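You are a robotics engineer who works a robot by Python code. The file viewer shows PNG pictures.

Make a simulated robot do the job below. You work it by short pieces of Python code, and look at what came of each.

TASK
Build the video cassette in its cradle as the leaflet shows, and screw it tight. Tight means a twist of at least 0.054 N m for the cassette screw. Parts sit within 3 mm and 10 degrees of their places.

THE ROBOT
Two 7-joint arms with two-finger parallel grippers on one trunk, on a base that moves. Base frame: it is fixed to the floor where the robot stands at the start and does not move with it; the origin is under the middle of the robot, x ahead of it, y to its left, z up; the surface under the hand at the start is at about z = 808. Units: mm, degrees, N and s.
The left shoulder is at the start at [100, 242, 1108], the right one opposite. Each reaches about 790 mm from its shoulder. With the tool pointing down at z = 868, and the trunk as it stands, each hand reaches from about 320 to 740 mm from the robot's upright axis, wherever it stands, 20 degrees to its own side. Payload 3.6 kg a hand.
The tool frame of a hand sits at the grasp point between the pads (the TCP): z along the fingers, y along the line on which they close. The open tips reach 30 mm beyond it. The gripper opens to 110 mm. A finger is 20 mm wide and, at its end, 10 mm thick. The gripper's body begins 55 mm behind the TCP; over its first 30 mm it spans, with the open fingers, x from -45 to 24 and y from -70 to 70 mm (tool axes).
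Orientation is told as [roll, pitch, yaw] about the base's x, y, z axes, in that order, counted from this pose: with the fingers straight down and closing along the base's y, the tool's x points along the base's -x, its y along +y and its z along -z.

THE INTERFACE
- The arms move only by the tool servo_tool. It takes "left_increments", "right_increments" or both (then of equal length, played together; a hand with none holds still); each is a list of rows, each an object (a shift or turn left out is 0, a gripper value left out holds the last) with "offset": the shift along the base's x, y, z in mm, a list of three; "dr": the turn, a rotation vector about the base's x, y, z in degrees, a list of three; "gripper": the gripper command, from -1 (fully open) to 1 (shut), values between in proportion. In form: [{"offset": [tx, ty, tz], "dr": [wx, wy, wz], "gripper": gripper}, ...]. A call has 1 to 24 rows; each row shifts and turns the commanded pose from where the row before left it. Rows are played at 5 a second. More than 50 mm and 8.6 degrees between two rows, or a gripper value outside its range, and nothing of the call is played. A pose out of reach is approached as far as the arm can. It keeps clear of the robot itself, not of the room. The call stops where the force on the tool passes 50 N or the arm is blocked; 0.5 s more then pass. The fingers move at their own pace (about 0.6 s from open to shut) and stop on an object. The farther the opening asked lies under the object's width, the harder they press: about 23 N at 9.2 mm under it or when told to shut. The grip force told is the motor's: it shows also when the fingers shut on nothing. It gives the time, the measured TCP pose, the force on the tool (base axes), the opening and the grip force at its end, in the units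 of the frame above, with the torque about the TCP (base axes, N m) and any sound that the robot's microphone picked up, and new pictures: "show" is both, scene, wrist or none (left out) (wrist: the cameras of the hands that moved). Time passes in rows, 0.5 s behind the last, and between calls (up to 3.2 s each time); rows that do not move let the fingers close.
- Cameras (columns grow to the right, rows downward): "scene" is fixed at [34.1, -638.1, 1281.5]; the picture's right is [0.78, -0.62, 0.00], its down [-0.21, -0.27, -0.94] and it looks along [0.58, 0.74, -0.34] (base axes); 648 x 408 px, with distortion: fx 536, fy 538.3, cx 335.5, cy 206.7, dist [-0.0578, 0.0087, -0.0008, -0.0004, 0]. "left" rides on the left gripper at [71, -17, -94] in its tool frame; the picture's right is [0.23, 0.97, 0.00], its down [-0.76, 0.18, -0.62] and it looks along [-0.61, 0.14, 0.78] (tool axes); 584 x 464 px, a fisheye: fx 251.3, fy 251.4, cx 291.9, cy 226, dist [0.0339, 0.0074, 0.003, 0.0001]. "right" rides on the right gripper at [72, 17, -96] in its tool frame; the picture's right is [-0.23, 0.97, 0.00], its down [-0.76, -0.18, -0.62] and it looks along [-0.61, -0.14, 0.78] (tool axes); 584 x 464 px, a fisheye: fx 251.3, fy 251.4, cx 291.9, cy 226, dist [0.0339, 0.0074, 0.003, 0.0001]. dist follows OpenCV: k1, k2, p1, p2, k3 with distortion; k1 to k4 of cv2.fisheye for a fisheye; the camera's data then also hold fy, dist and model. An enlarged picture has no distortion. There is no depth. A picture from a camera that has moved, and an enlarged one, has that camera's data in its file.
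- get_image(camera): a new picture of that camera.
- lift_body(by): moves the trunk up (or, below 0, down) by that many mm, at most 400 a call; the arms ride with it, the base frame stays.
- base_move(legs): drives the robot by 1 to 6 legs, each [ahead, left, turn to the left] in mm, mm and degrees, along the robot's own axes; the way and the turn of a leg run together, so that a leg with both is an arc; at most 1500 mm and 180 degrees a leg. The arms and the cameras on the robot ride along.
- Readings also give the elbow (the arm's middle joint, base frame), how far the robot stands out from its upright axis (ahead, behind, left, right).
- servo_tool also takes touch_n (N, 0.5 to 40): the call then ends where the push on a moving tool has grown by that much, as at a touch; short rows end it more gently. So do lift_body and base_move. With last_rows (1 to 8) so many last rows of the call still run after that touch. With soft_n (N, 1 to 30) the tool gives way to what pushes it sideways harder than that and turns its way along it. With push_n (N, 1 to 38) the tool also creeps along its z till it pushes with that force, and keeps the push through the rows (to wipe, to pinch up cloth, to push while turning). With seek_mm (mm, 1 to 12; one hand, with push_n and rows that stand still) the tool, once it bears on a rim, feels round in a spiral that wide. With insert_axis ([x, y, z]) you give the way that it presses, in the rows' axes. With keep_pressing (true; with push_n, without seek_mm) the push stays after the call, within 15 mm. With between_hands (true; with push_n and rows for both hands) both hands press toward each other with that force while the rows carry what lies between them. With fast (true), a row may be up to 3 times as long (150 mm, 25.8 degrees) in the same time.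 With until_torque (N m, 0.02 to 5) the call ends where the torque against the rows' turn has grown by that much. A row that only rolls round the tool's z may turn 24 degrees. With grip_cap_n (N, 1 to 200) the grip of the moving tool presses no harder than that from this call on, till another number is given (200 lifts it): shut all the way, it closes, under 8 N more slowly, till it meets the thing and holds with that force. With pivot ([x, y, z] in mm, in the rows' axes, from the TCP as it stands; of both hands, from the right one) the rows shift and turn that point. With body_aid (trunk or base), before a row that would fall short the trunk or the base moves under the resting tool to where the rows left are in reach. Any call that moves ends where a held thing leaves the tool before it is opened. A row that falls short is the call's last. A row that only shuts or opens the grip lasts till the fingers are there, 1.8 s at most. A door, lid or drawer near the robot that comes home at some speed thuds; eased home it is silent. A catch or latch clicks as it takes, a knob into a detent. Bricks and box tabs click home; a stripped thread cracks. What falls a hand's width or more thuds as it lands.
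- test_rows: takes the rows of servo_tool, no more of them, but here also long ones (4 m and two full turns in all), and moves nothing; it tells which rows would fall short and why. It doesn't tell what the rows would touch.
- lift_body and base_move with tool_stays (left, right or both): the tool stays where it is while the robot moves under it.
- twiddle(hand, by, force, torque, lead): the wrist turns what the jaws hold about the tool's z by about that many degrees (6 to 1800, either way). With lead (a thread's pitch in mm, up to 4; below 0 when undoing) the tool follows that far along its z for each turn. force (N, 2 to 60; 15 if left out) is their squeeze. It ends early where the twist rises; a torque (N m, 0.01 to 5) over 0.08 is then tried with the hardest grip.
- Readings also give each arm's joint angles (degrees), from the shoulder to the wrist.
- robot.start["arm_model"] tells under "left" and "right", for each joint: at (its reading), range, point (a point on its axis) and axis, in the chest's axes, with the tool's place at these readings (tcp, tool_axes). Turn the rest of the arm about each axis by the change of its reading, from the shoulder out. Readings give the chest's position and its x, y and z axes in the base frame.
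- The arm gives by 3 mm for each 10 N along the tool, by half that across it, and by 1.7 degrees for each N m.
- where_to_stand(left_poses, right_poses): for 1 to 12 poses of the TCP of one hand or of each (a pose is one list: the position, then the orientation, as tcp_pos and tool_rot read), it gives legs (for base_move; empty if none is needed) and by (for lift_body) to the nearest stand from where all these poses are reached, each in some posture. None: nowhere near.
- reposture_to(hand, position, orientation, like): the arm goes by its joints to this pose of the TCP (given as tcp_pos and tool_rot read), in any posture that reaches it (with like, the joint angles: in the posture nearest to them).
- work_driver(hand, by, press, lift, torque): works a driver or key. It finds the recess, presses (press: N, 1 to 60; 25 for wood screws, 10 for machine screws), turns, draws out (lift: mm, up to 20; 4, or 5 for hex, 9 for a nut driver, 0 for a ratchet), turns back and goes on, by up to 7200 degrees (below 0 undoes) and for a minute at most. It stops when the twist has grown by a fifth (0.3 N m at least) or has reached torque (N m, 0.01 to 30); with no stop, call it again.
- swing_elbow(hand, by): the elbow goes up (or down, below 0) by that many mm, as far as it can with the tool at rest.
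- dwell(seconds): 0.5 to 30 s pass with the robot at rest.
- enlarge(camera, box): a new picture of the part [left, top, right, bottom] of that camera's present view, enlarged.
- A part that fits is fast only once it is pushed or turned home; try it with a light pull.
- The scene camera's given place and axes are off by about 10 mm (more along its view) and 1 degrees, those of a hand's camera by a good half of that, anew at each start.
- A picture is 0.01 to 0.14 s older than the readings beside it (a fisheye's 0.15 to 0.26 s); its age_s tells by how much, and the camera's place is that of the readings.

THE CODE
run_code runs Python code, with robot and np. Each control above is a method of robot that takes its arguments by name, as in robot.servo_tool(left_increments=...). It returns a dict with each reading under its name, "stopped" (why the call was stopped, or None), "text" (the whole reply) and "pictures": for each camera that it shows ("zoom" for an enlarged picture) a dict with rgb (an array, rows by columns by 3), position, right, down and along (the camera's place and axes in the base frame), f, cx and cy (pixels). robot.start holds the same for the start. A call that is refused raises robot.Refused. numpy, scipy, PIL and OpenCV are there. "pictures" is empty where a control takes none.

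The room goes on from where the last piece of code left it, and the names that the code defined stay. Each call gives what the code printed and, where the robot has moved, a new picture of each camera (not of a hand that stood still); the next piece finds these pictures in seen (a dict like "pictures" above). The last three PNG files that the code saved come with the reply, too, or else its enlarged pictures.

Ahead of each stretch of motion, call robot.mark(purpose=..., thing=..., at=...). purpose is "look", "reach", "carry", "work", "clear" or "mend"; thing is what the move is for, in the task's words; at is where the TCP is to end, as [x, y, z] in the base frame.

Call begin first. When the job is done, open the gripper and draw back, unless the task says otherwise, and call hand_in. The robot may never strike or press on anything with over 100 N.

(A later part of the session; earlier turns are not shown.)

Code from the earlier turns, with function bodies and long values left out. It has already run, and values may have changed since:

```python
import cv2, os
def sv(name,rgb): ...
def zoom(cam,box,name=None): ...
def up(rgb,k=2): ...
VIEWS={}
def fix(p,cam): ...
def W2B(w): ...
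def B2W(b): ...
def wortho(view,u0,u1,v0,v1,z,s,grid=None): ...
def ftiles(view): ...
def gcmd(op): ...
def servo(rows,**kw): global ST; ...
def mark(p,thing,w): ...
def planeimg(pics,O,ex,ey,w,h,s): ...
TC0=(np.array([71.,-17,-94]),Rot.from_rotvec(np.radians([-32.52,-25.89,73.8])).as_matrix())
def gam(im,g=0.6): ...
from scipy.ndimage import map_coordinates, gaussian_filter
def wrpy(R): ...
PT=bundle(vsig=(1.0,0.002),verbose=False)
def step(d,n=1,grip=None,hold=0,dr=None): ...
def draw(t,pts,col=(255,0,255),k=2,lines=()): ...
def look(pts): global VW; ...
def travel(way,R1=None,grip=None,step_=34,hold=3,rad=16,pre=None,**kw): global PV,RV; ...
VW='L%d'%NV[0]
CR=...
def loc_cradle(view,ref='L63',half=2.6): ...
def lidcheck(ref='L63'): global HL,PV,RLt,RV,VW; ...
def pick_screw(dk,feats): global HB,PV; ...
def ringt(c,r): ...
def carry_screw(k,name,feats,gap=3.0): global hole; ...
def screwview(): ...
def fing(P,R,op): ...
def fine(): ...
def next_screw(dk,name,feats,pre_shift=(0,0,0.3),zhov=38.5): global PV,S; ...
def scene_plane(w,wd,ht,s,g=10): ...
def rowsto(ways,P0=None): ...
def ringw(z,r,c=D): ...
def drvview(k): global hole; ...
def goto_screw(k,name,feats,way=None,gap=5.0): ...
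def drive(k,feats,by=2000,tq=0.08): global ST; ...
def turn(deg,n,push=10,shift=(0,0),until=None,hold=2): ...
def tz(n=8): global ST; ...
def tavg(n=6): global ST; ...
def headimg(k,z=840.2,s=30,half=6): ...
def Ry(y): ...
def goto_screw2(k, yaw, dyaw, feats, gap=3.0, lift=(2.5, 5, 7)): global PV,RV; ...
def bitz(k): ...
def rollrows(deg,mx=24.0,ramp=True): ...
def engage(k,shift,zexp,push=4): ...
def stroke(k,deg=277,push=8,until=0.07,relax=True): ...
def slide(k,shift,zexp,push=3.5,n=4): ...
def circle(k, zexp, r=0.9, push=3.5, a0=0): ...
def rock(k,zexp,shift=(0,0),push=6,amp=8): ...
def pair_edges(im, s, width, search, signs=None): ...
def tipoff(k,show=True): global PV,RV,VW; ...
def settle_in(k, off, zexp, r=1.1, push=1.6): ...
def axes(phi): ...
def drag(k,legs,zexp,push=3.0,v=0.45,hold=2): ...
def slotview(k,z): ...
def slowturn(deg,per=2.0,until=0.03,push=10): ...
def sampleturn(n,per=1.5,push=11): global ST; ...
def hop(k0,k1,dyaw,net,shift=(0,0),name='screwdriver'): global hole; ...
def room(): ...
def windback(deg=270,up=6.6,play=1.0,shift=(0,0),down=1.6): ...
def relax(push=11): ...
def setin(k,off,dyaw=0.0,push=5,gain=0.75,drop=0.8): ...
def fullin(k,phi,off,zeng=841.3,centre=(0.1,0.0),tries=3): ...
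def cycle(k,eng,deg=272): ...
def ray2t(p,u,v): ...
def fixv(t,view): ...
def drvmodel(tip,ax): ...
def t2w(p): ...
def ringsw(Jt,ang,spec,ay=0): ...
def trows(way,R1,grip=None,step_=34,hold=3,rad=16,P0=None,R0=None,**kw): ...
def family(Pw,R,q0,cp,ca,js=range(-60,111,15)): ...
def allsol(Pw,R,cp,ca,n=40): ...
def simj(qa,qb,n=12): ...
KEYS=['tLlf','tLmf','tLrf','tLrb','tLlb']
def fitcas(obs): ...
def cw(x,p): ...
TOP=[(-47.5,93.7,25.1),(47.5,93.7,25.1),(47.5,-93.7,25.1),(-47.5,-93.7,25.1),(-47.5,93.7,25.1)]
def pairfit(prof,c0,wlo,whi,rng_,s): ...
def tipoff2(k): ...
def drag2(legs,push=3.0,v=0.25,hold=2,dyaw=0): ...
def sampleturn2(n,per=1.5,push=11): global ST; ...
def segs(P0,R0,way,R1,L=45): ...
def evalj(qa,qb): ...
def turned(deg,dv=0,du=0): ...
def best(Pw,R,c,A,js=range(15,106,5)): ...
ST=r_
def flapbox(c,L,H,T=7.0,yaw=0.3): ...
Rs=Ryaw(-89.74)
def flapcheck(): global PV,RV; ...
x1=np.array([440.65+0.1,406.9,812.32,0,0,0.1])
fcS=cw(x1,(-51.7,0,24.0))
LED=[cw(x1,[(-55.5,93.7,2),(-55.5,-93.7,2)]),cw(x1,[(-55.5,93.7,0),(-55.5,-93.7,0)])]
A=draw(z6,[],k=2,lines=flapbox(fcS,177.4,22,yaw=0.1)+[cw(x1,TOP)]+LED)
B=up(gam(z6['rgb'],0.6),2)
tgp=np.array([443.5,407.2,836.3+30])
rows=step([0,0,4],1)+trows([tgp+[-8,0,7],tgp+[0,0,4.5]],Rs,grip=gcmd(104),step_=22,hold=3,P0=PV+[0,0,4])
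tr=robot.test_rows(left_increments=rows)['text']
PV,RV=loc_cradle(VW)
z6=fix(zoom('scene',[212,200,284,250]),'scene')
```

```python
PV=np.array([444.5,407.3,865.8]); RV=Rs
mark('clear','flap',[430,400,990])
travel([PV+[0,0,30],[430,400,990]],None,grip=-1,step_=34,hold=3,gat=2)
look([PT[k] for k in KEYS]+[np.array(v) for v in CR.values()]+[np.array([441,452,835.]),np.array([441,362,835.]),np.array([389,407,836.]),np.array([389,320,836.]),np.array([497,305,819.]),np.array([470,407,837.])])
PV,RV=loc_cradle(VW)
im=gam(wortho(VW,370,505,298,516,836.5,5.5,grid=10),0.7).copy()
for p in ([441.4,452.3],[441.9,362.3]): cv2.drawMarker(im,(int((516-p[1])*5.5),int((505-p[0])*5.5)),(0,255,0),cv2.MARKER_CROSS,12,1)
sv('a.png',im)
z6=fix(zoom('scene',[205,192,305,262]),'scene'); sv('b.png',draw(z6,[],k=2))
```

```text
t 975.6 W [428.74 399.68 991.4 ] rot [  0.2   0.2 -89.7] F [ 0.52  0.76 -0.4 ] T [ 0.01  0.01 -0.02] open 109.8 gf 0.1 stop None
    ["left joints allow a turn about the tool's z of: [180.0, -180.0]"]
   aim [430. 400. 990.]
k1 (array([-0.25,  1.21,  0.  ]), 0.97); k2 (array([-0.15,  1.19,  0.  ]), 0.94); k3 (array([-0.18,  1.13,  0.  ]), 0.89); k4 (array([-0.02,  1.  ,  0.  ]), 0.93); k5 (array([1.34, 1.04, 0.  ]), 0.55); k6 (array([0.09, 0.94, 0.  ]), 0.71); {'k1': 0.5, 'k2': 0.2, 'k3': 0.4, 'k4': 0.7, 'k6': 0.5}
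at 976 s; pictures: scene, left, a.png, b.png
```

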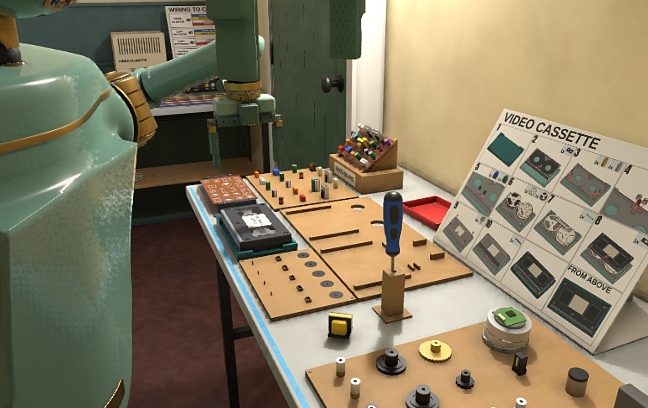

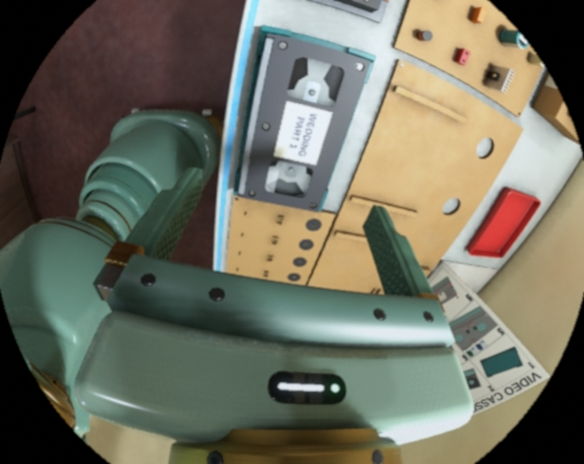

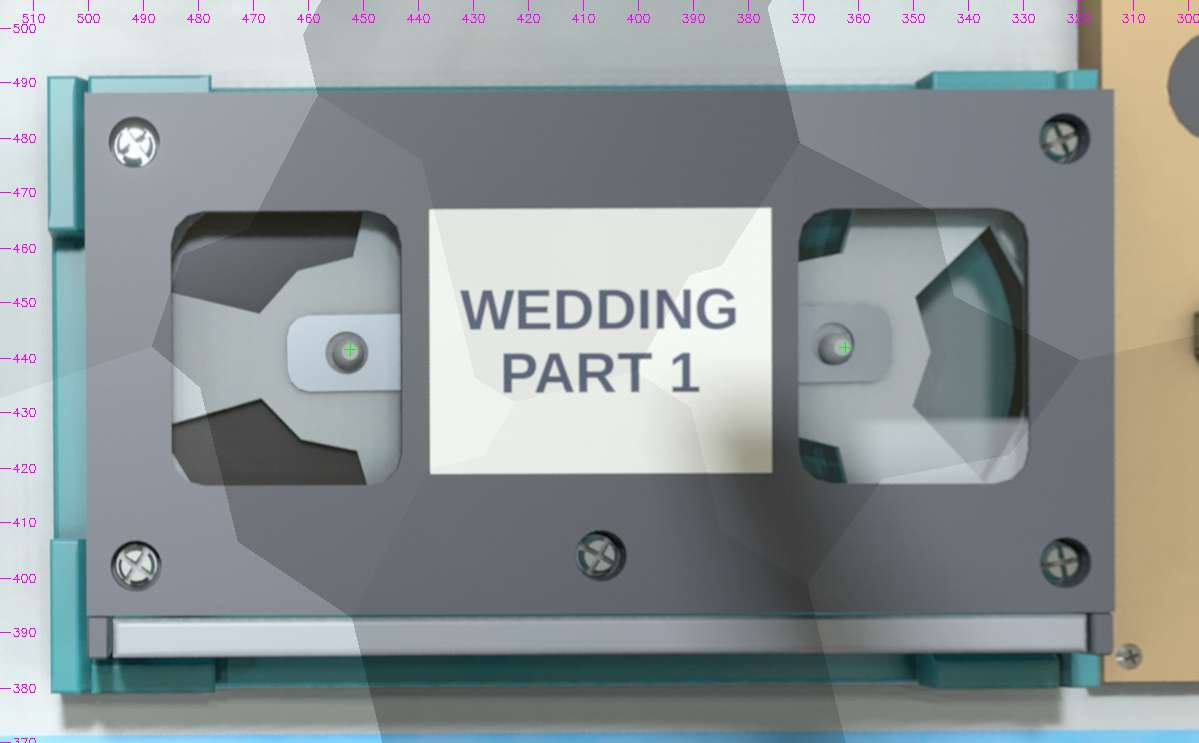

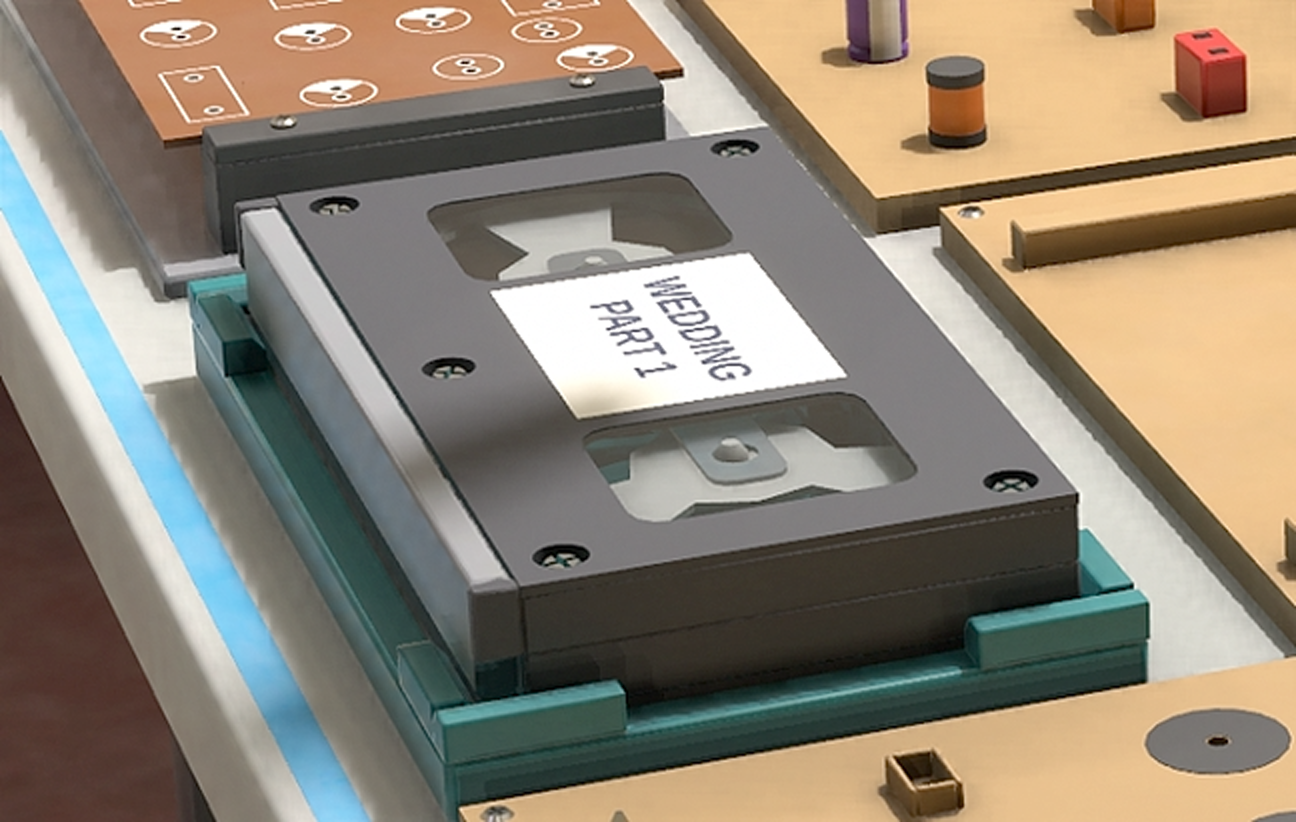

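```python
oc,Rc=TC0
for k in [k for k in VIEWS if k.startswith('L') and k[1:].isdigit() and 150<=int(k[1:])<=231]:
    cam,o,R=VIEWS[k]; Rt=R@Rc.T; P=B2W(o-Rt@oc); print(k,P.round(0),'yaw %.1f'%wrpy(Rt)[2])
```

```text
L150 [ 476.  490. 1007.] yaw 123.5
L151 [ 476.  490. 1007.] yaw 123.5
L152 [ 478.  491. 1010.] yaw 35.2
L153 [ 477.  492. 1007.] yaw 31.5
L154 [ 478.  490. 1008.] yaw 31.5
L155 [ 477.  493. 1007.] yaw 117.8
L156 [ 477.  490. 1009.] yaw -62.5
L157 [ 477.  489. 1004.] yaw -58.9
L158 [ 475.  491. 1003.] yaw 156.5
L159 [ 476.  491. 1003.] yaw 150.8
L160 [ 475.  491. 1004.] yaw 130.8
L161 [ 476.  493. 1002.] yaw 113.0
L162 [ 402.  493. 1009.] yaw 1.7
L163 [ 403.  493. 1008.] yaw 1.7
L164 [ 400.  492. 1008.] yaw 129.9
L165 [ 402.  492. 1011.] yaw 40.9
L166 [ 399.  492. 1006.] yaw 40.8
L167 [ 402.  492. 1009.] yaw 41.0
L168 [ 400.  490. 1008.] yaw 40.7
L169 [ 400.  490. 1008.] yaw 40.7
L170 [ 401.  493. 1006.] yaw 40.8
L171 [ 400.  490. 1007.] yaw 131.0
L172 [ 400.  490. 1007.] yaw 131.0
L173 [ 400.  494. 1007.] yaw 42.1
L174 [ 402.  494. 1007.] yaw 41.9
L175 [ 401.  494. 1007.] yaw 42.8
L176 [ 400.  492. 1005.] yaw 43.3
L177 [ 402.  492. 1005.] yaw 133.3
L178 [ 401.  493. 1007.] yaw -14.0
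L179 [ 401.  492. 1006.] yaw -11.5
L180 [ 402.  490. 1003.] yaw -11.6
L181 [ 400.  491. 1002.] yaw 132.8
L182 [ 403.  408. 1010.] yaw 22.6
L183 [ 403.  407. 1008.] yaw 22.7
L184 [ 401.  406. 1008.] yaw 29.7
L185 [ 403.  407. 1008.] yaw 29.6
L186 [ 403.  407. 1006.] yaw 119.9
L187 [ 401.  407. 1008.] yaw 51.9
L188 [ 401.  407. 1008.] yaw 51.9
L189 [ 401.  407. 1008.] yaw 51.9
L190 [ 402.  405. 1009.] yaw 51.8
L191 [ 402.  405. 1007.] yaw 68.2
L192 [ 403.  406. 1006.] yaw 68.3
L193 [ 403.  407. 1003.] yaw 120.1
L194 [ 401.  406. 1008.] yaw 33.3
L195 [ 400.  406. 1006.] yaw 33.2
L196 [ 400.  406. 1006.] yaw 33.3
L197 [ 402.  405. 1005.] yaw 120.5
L198 [ 401.  407. 1008.] yaw 31.4
L199 [ 401.  409. 1007.] yaw 31.2
L200 [ 400.  407. 1006.] yaw 31.3
L201 [ 401.  406. 1005.] yaw 118.8
L202 [ 402.  407. 1007.] yaw -11.0
L203 [ 402.  407. 1004.] yaw -11.0
L204 [ 402.  408. 1004.] yaw -11.0
L205 [ 402.  409. 1004.] yaw -11.0
L206 [ 402.  409. 1002.] yaw 161.3
L207 [ 401.  407. 1001.] yaw 136.6
L208 [ 402.  323. 1008.] yaw 0.2
L209 [ 402.  324. 1007.] yaw 0.2
L210 [ 402.  324. 1007.] yaw 0.2
L211 [ 403.  322. 1006.] yaw 0.2
L212 [ 403.  321. 1004.] yaw 98.5
L213 [ 403.  321. 1009.] yaw 11.0
L214 [ 401.  321. 1007.] yaw 10.9
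L215 [ 402.  321. 1006.] yaw 11.4
L216 [ 402.  322. 1009.] yaw 10.1
L217 [ 402.  322. 1007.] yaw 9.9
L218 [ 400.  322. 1006.] yaw 97.9
L219 [ 403.  324. 1007.] yaw 9.1
L220 [ 401.  324. 1006.] yaw 9.1
L221 [ 402.  322. 1005.] yaw 9.1
L222 [ 402.  322. 1006.] yaw 8.1
L223 [ 401.  321. 1005.] yaw 8.0
L224 [ 402.  324. 1005.] yaw 8.0
L225 [ 401.  323. 1004.] yaw 96.1
L226 [ 402.  325. 1006.] yaw 25.0
L227 [ 403.  322. 1003.] yaw 25.0
L228 [ 400.  322. 1003.] yaw 25.0
L229 [ 402.  322. 1004.] yaw 24.9
L230 [ 479.  322. 1006.] yaw -121.0
L231 [ 479.  322. 1006.] yaw -121.0
at 976 s; pictures: none, as the robot has not moved
```

```python
def slotang(view,c,zh=836.2,s=30,show=None):
    c=np.array([c[0],c[1],zh]); im=planeimg(ftiles(view),W2B(c),W2B([0,-1,0]),W2B([-1,0,0]),11,11,s)
    if (im.sum(2)==0).mean()>0.02: return None
    g=gaussian_filter(np.sqrt(im.astype(float).mean(2)+4),1.2); gy,gx=np.gradient(g); n=im.shape[0]; Y,X=np.mgrid[:n,:n]; best=None
    # edge orientations (mod 90) inside the head, leaving out edges that run round the centre
    r=np.hypot(X-n/2,Y-n/2)/s; th=np.arctan2(gy,gx); ph=np.arctan2(Y-n/2,X-n/2); m=np.hypot(gx,gy)
    w=m**2*(r>0.9)*(r<2.9)*(np.abs(np.sin(th-ph))>0.8)
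    a4=np.angle((w*np.exp(4j*th)).sum())/4
    for it in range(3):
        d=np.angle(np.exp(4j*(th-a4)))/4; a4+= (w*d*(np.abs(d)<0.2)).sum()/(w*(np.abs(d)<0.2)).sum()
    cwdeg=np.degrees(a4)%90
    if show is not None:
        A=gam(im,0.7).copy()
        for q in (a4,a4+np.pi/2): cv2.line(A,(int(n/2-140*np.cos(q)),int(n/2-140*np.sin(q))),(int(n/2+140*np.cos(q)),int(n/2+140*np.sin(q))),(255,0,255),1)
        cv2.putText(A,'%s %.1f'%(view,cwdeg),(5,15),0,0.5,(0,255,0),1); show.append(cv2.resize(A,(240,240)))
    return cwdeg
CN={k:PT[k]+[0.3,-0.2,0] for k in KEYS}; sh=[]
for k in KEYS:
    row=[];vals=[]
    for v_ in ['L241','L242','L243','L244','L245',VW]:
        try: a_=slotang(v_,CN[k],show=row)
        except Exception as e_: a_=None
        if a_ is not None: vals.append((v_,round(a_,1)))
    print(k,vals); row=(row+[np.zeros((240,240,3),np.uint8)]*6)[:6]; sh.append(np.hstack(row))
sv('a.png',np.vstack(sh)); print(VW)
```

```text
tLlf [('L241', np.float64(33.6)), ('L242', np.float64(33.6)), ('L243', np.float64(33.2)), ('L244', np.float64(33.9)), ('L245', np.float64(34.0)), ('L246', np.float64(34.0))]
tLmf [('L241', np.float64(29.5)), ('L242', np.float64(29.7)), ('L243', np.float64(34.2)), ('L244', np.float64(70.0)), ('L245', np.float64(29.8)), ('L246', np.float64(30.1))]
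tLrf [('L241', np.float64(70.1)), ('L246', np.float64(79.2))]
tLrb [('L241', np.float64(64.2)), ('L246', np.float64(66.1))]
tLlb [('L241', np.float64(51.5)), ('L242', np.float64(51.7)), ('L243', np.float64(53.6)), ('L244', np.float64(52.1)), ('L245', np.float64(53.8)), ('L246', np.float64(53.9))]
L246
at 976 s; pictures: a.png
```

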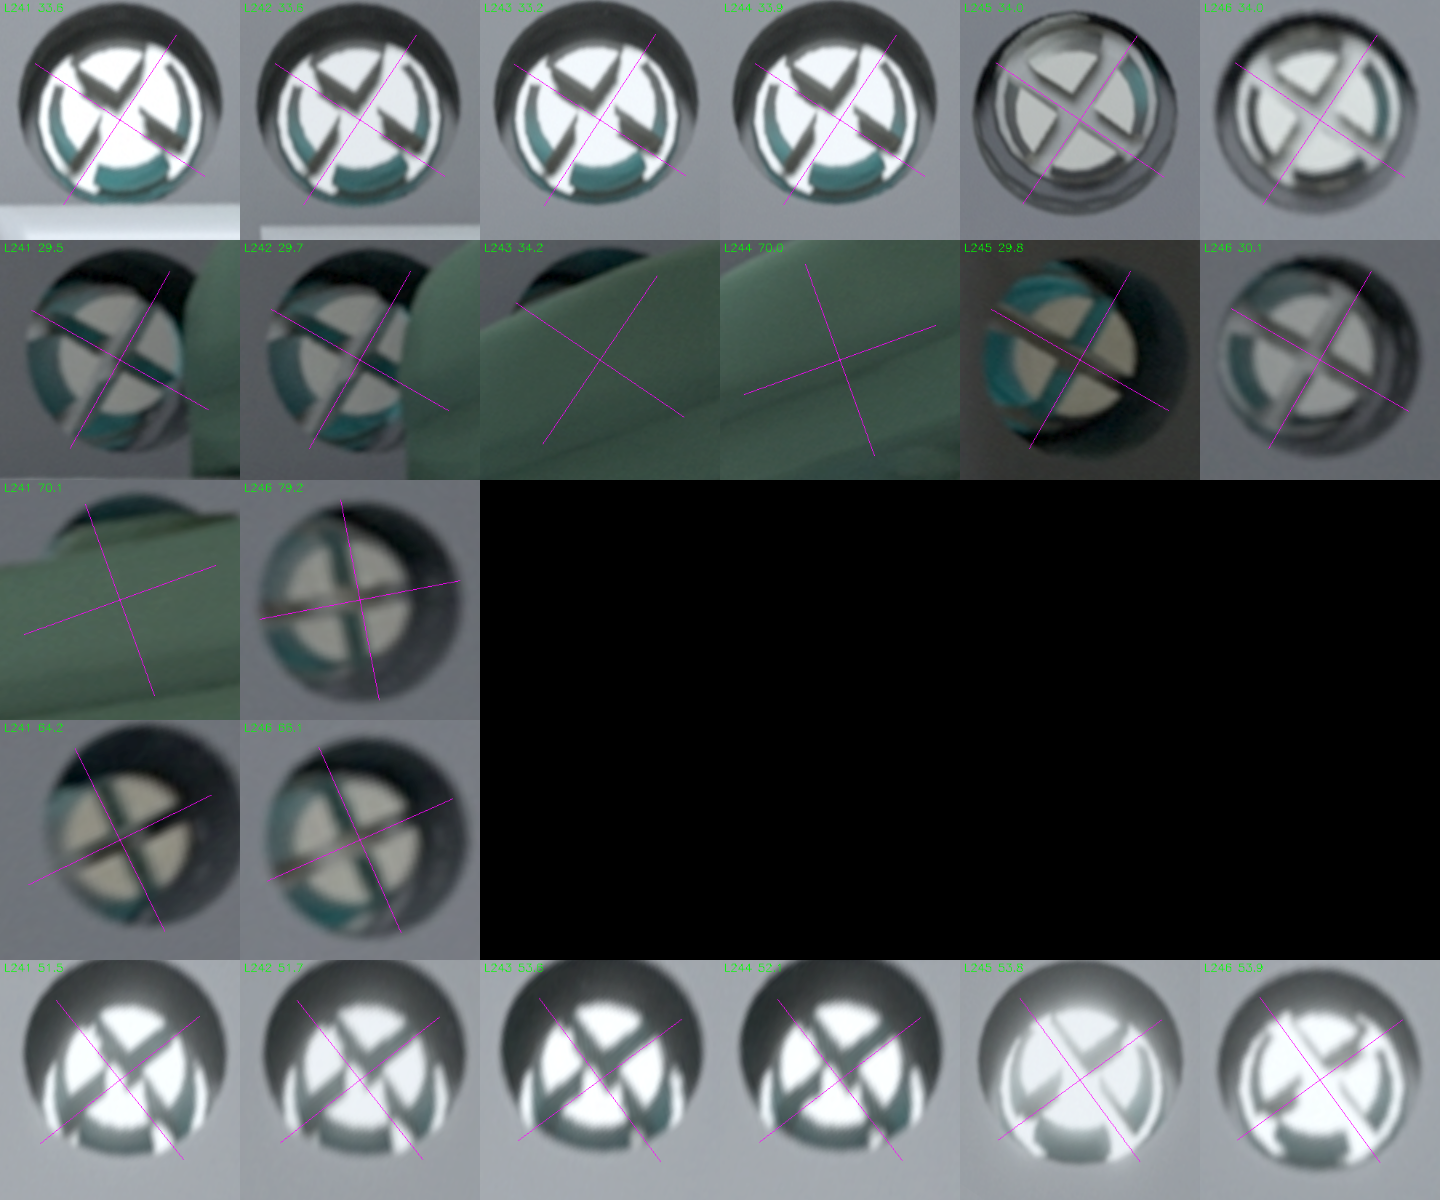

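```python
now=robot.get_image(camera='scene')['pictures']['scene']['rgb']; st0=robot.start['pictures']['scene']['rgb']
sv('a.png',np.vstack([up(np.asarray(st0)[95:,160:],2),up(np.asarray(now)[95:,160:],2)]))
sv('b.png',scene_plane([563.5,38,915],70,220,4,g=20))
print(ST['left_opening'],ST['right_opening'],ST['left_tcp_pos'],ST['left_ft_force'])
```

```text
109.8 110.2 [517.1, 276.0, 991.4] [0.7, 0.6, -0.4]
at 976 s; pictures: a.png, b.png
```

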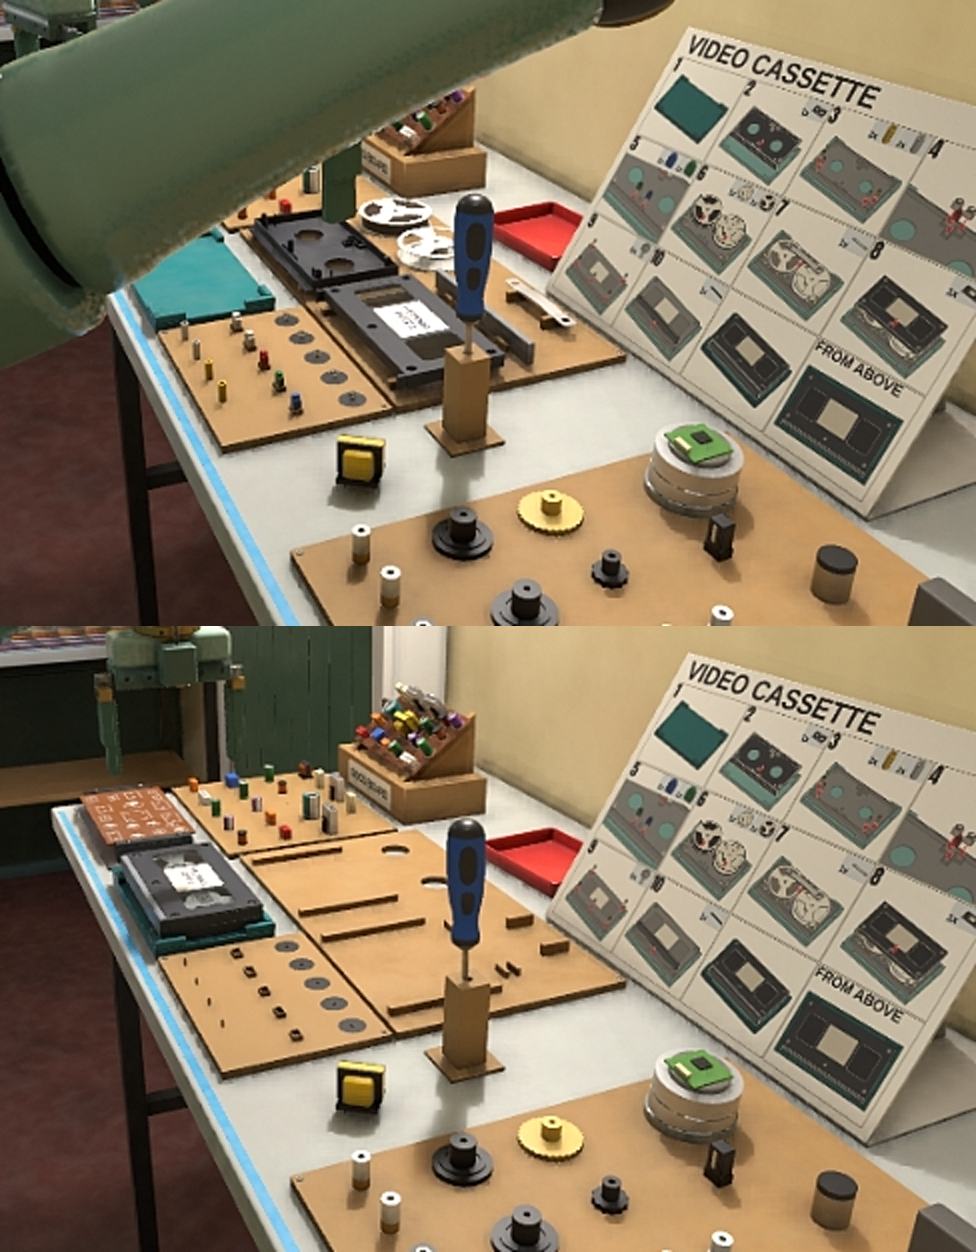

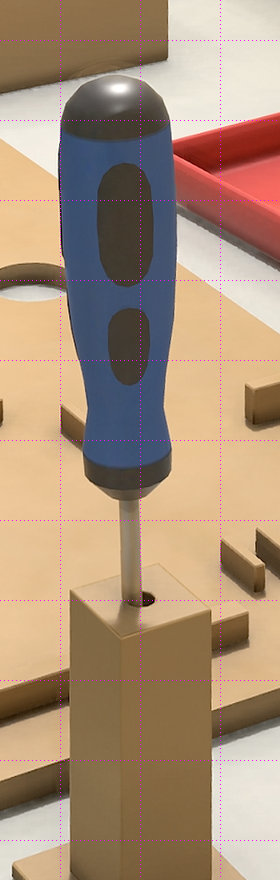

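Request:
hand_in()

```text
Handed in.
```

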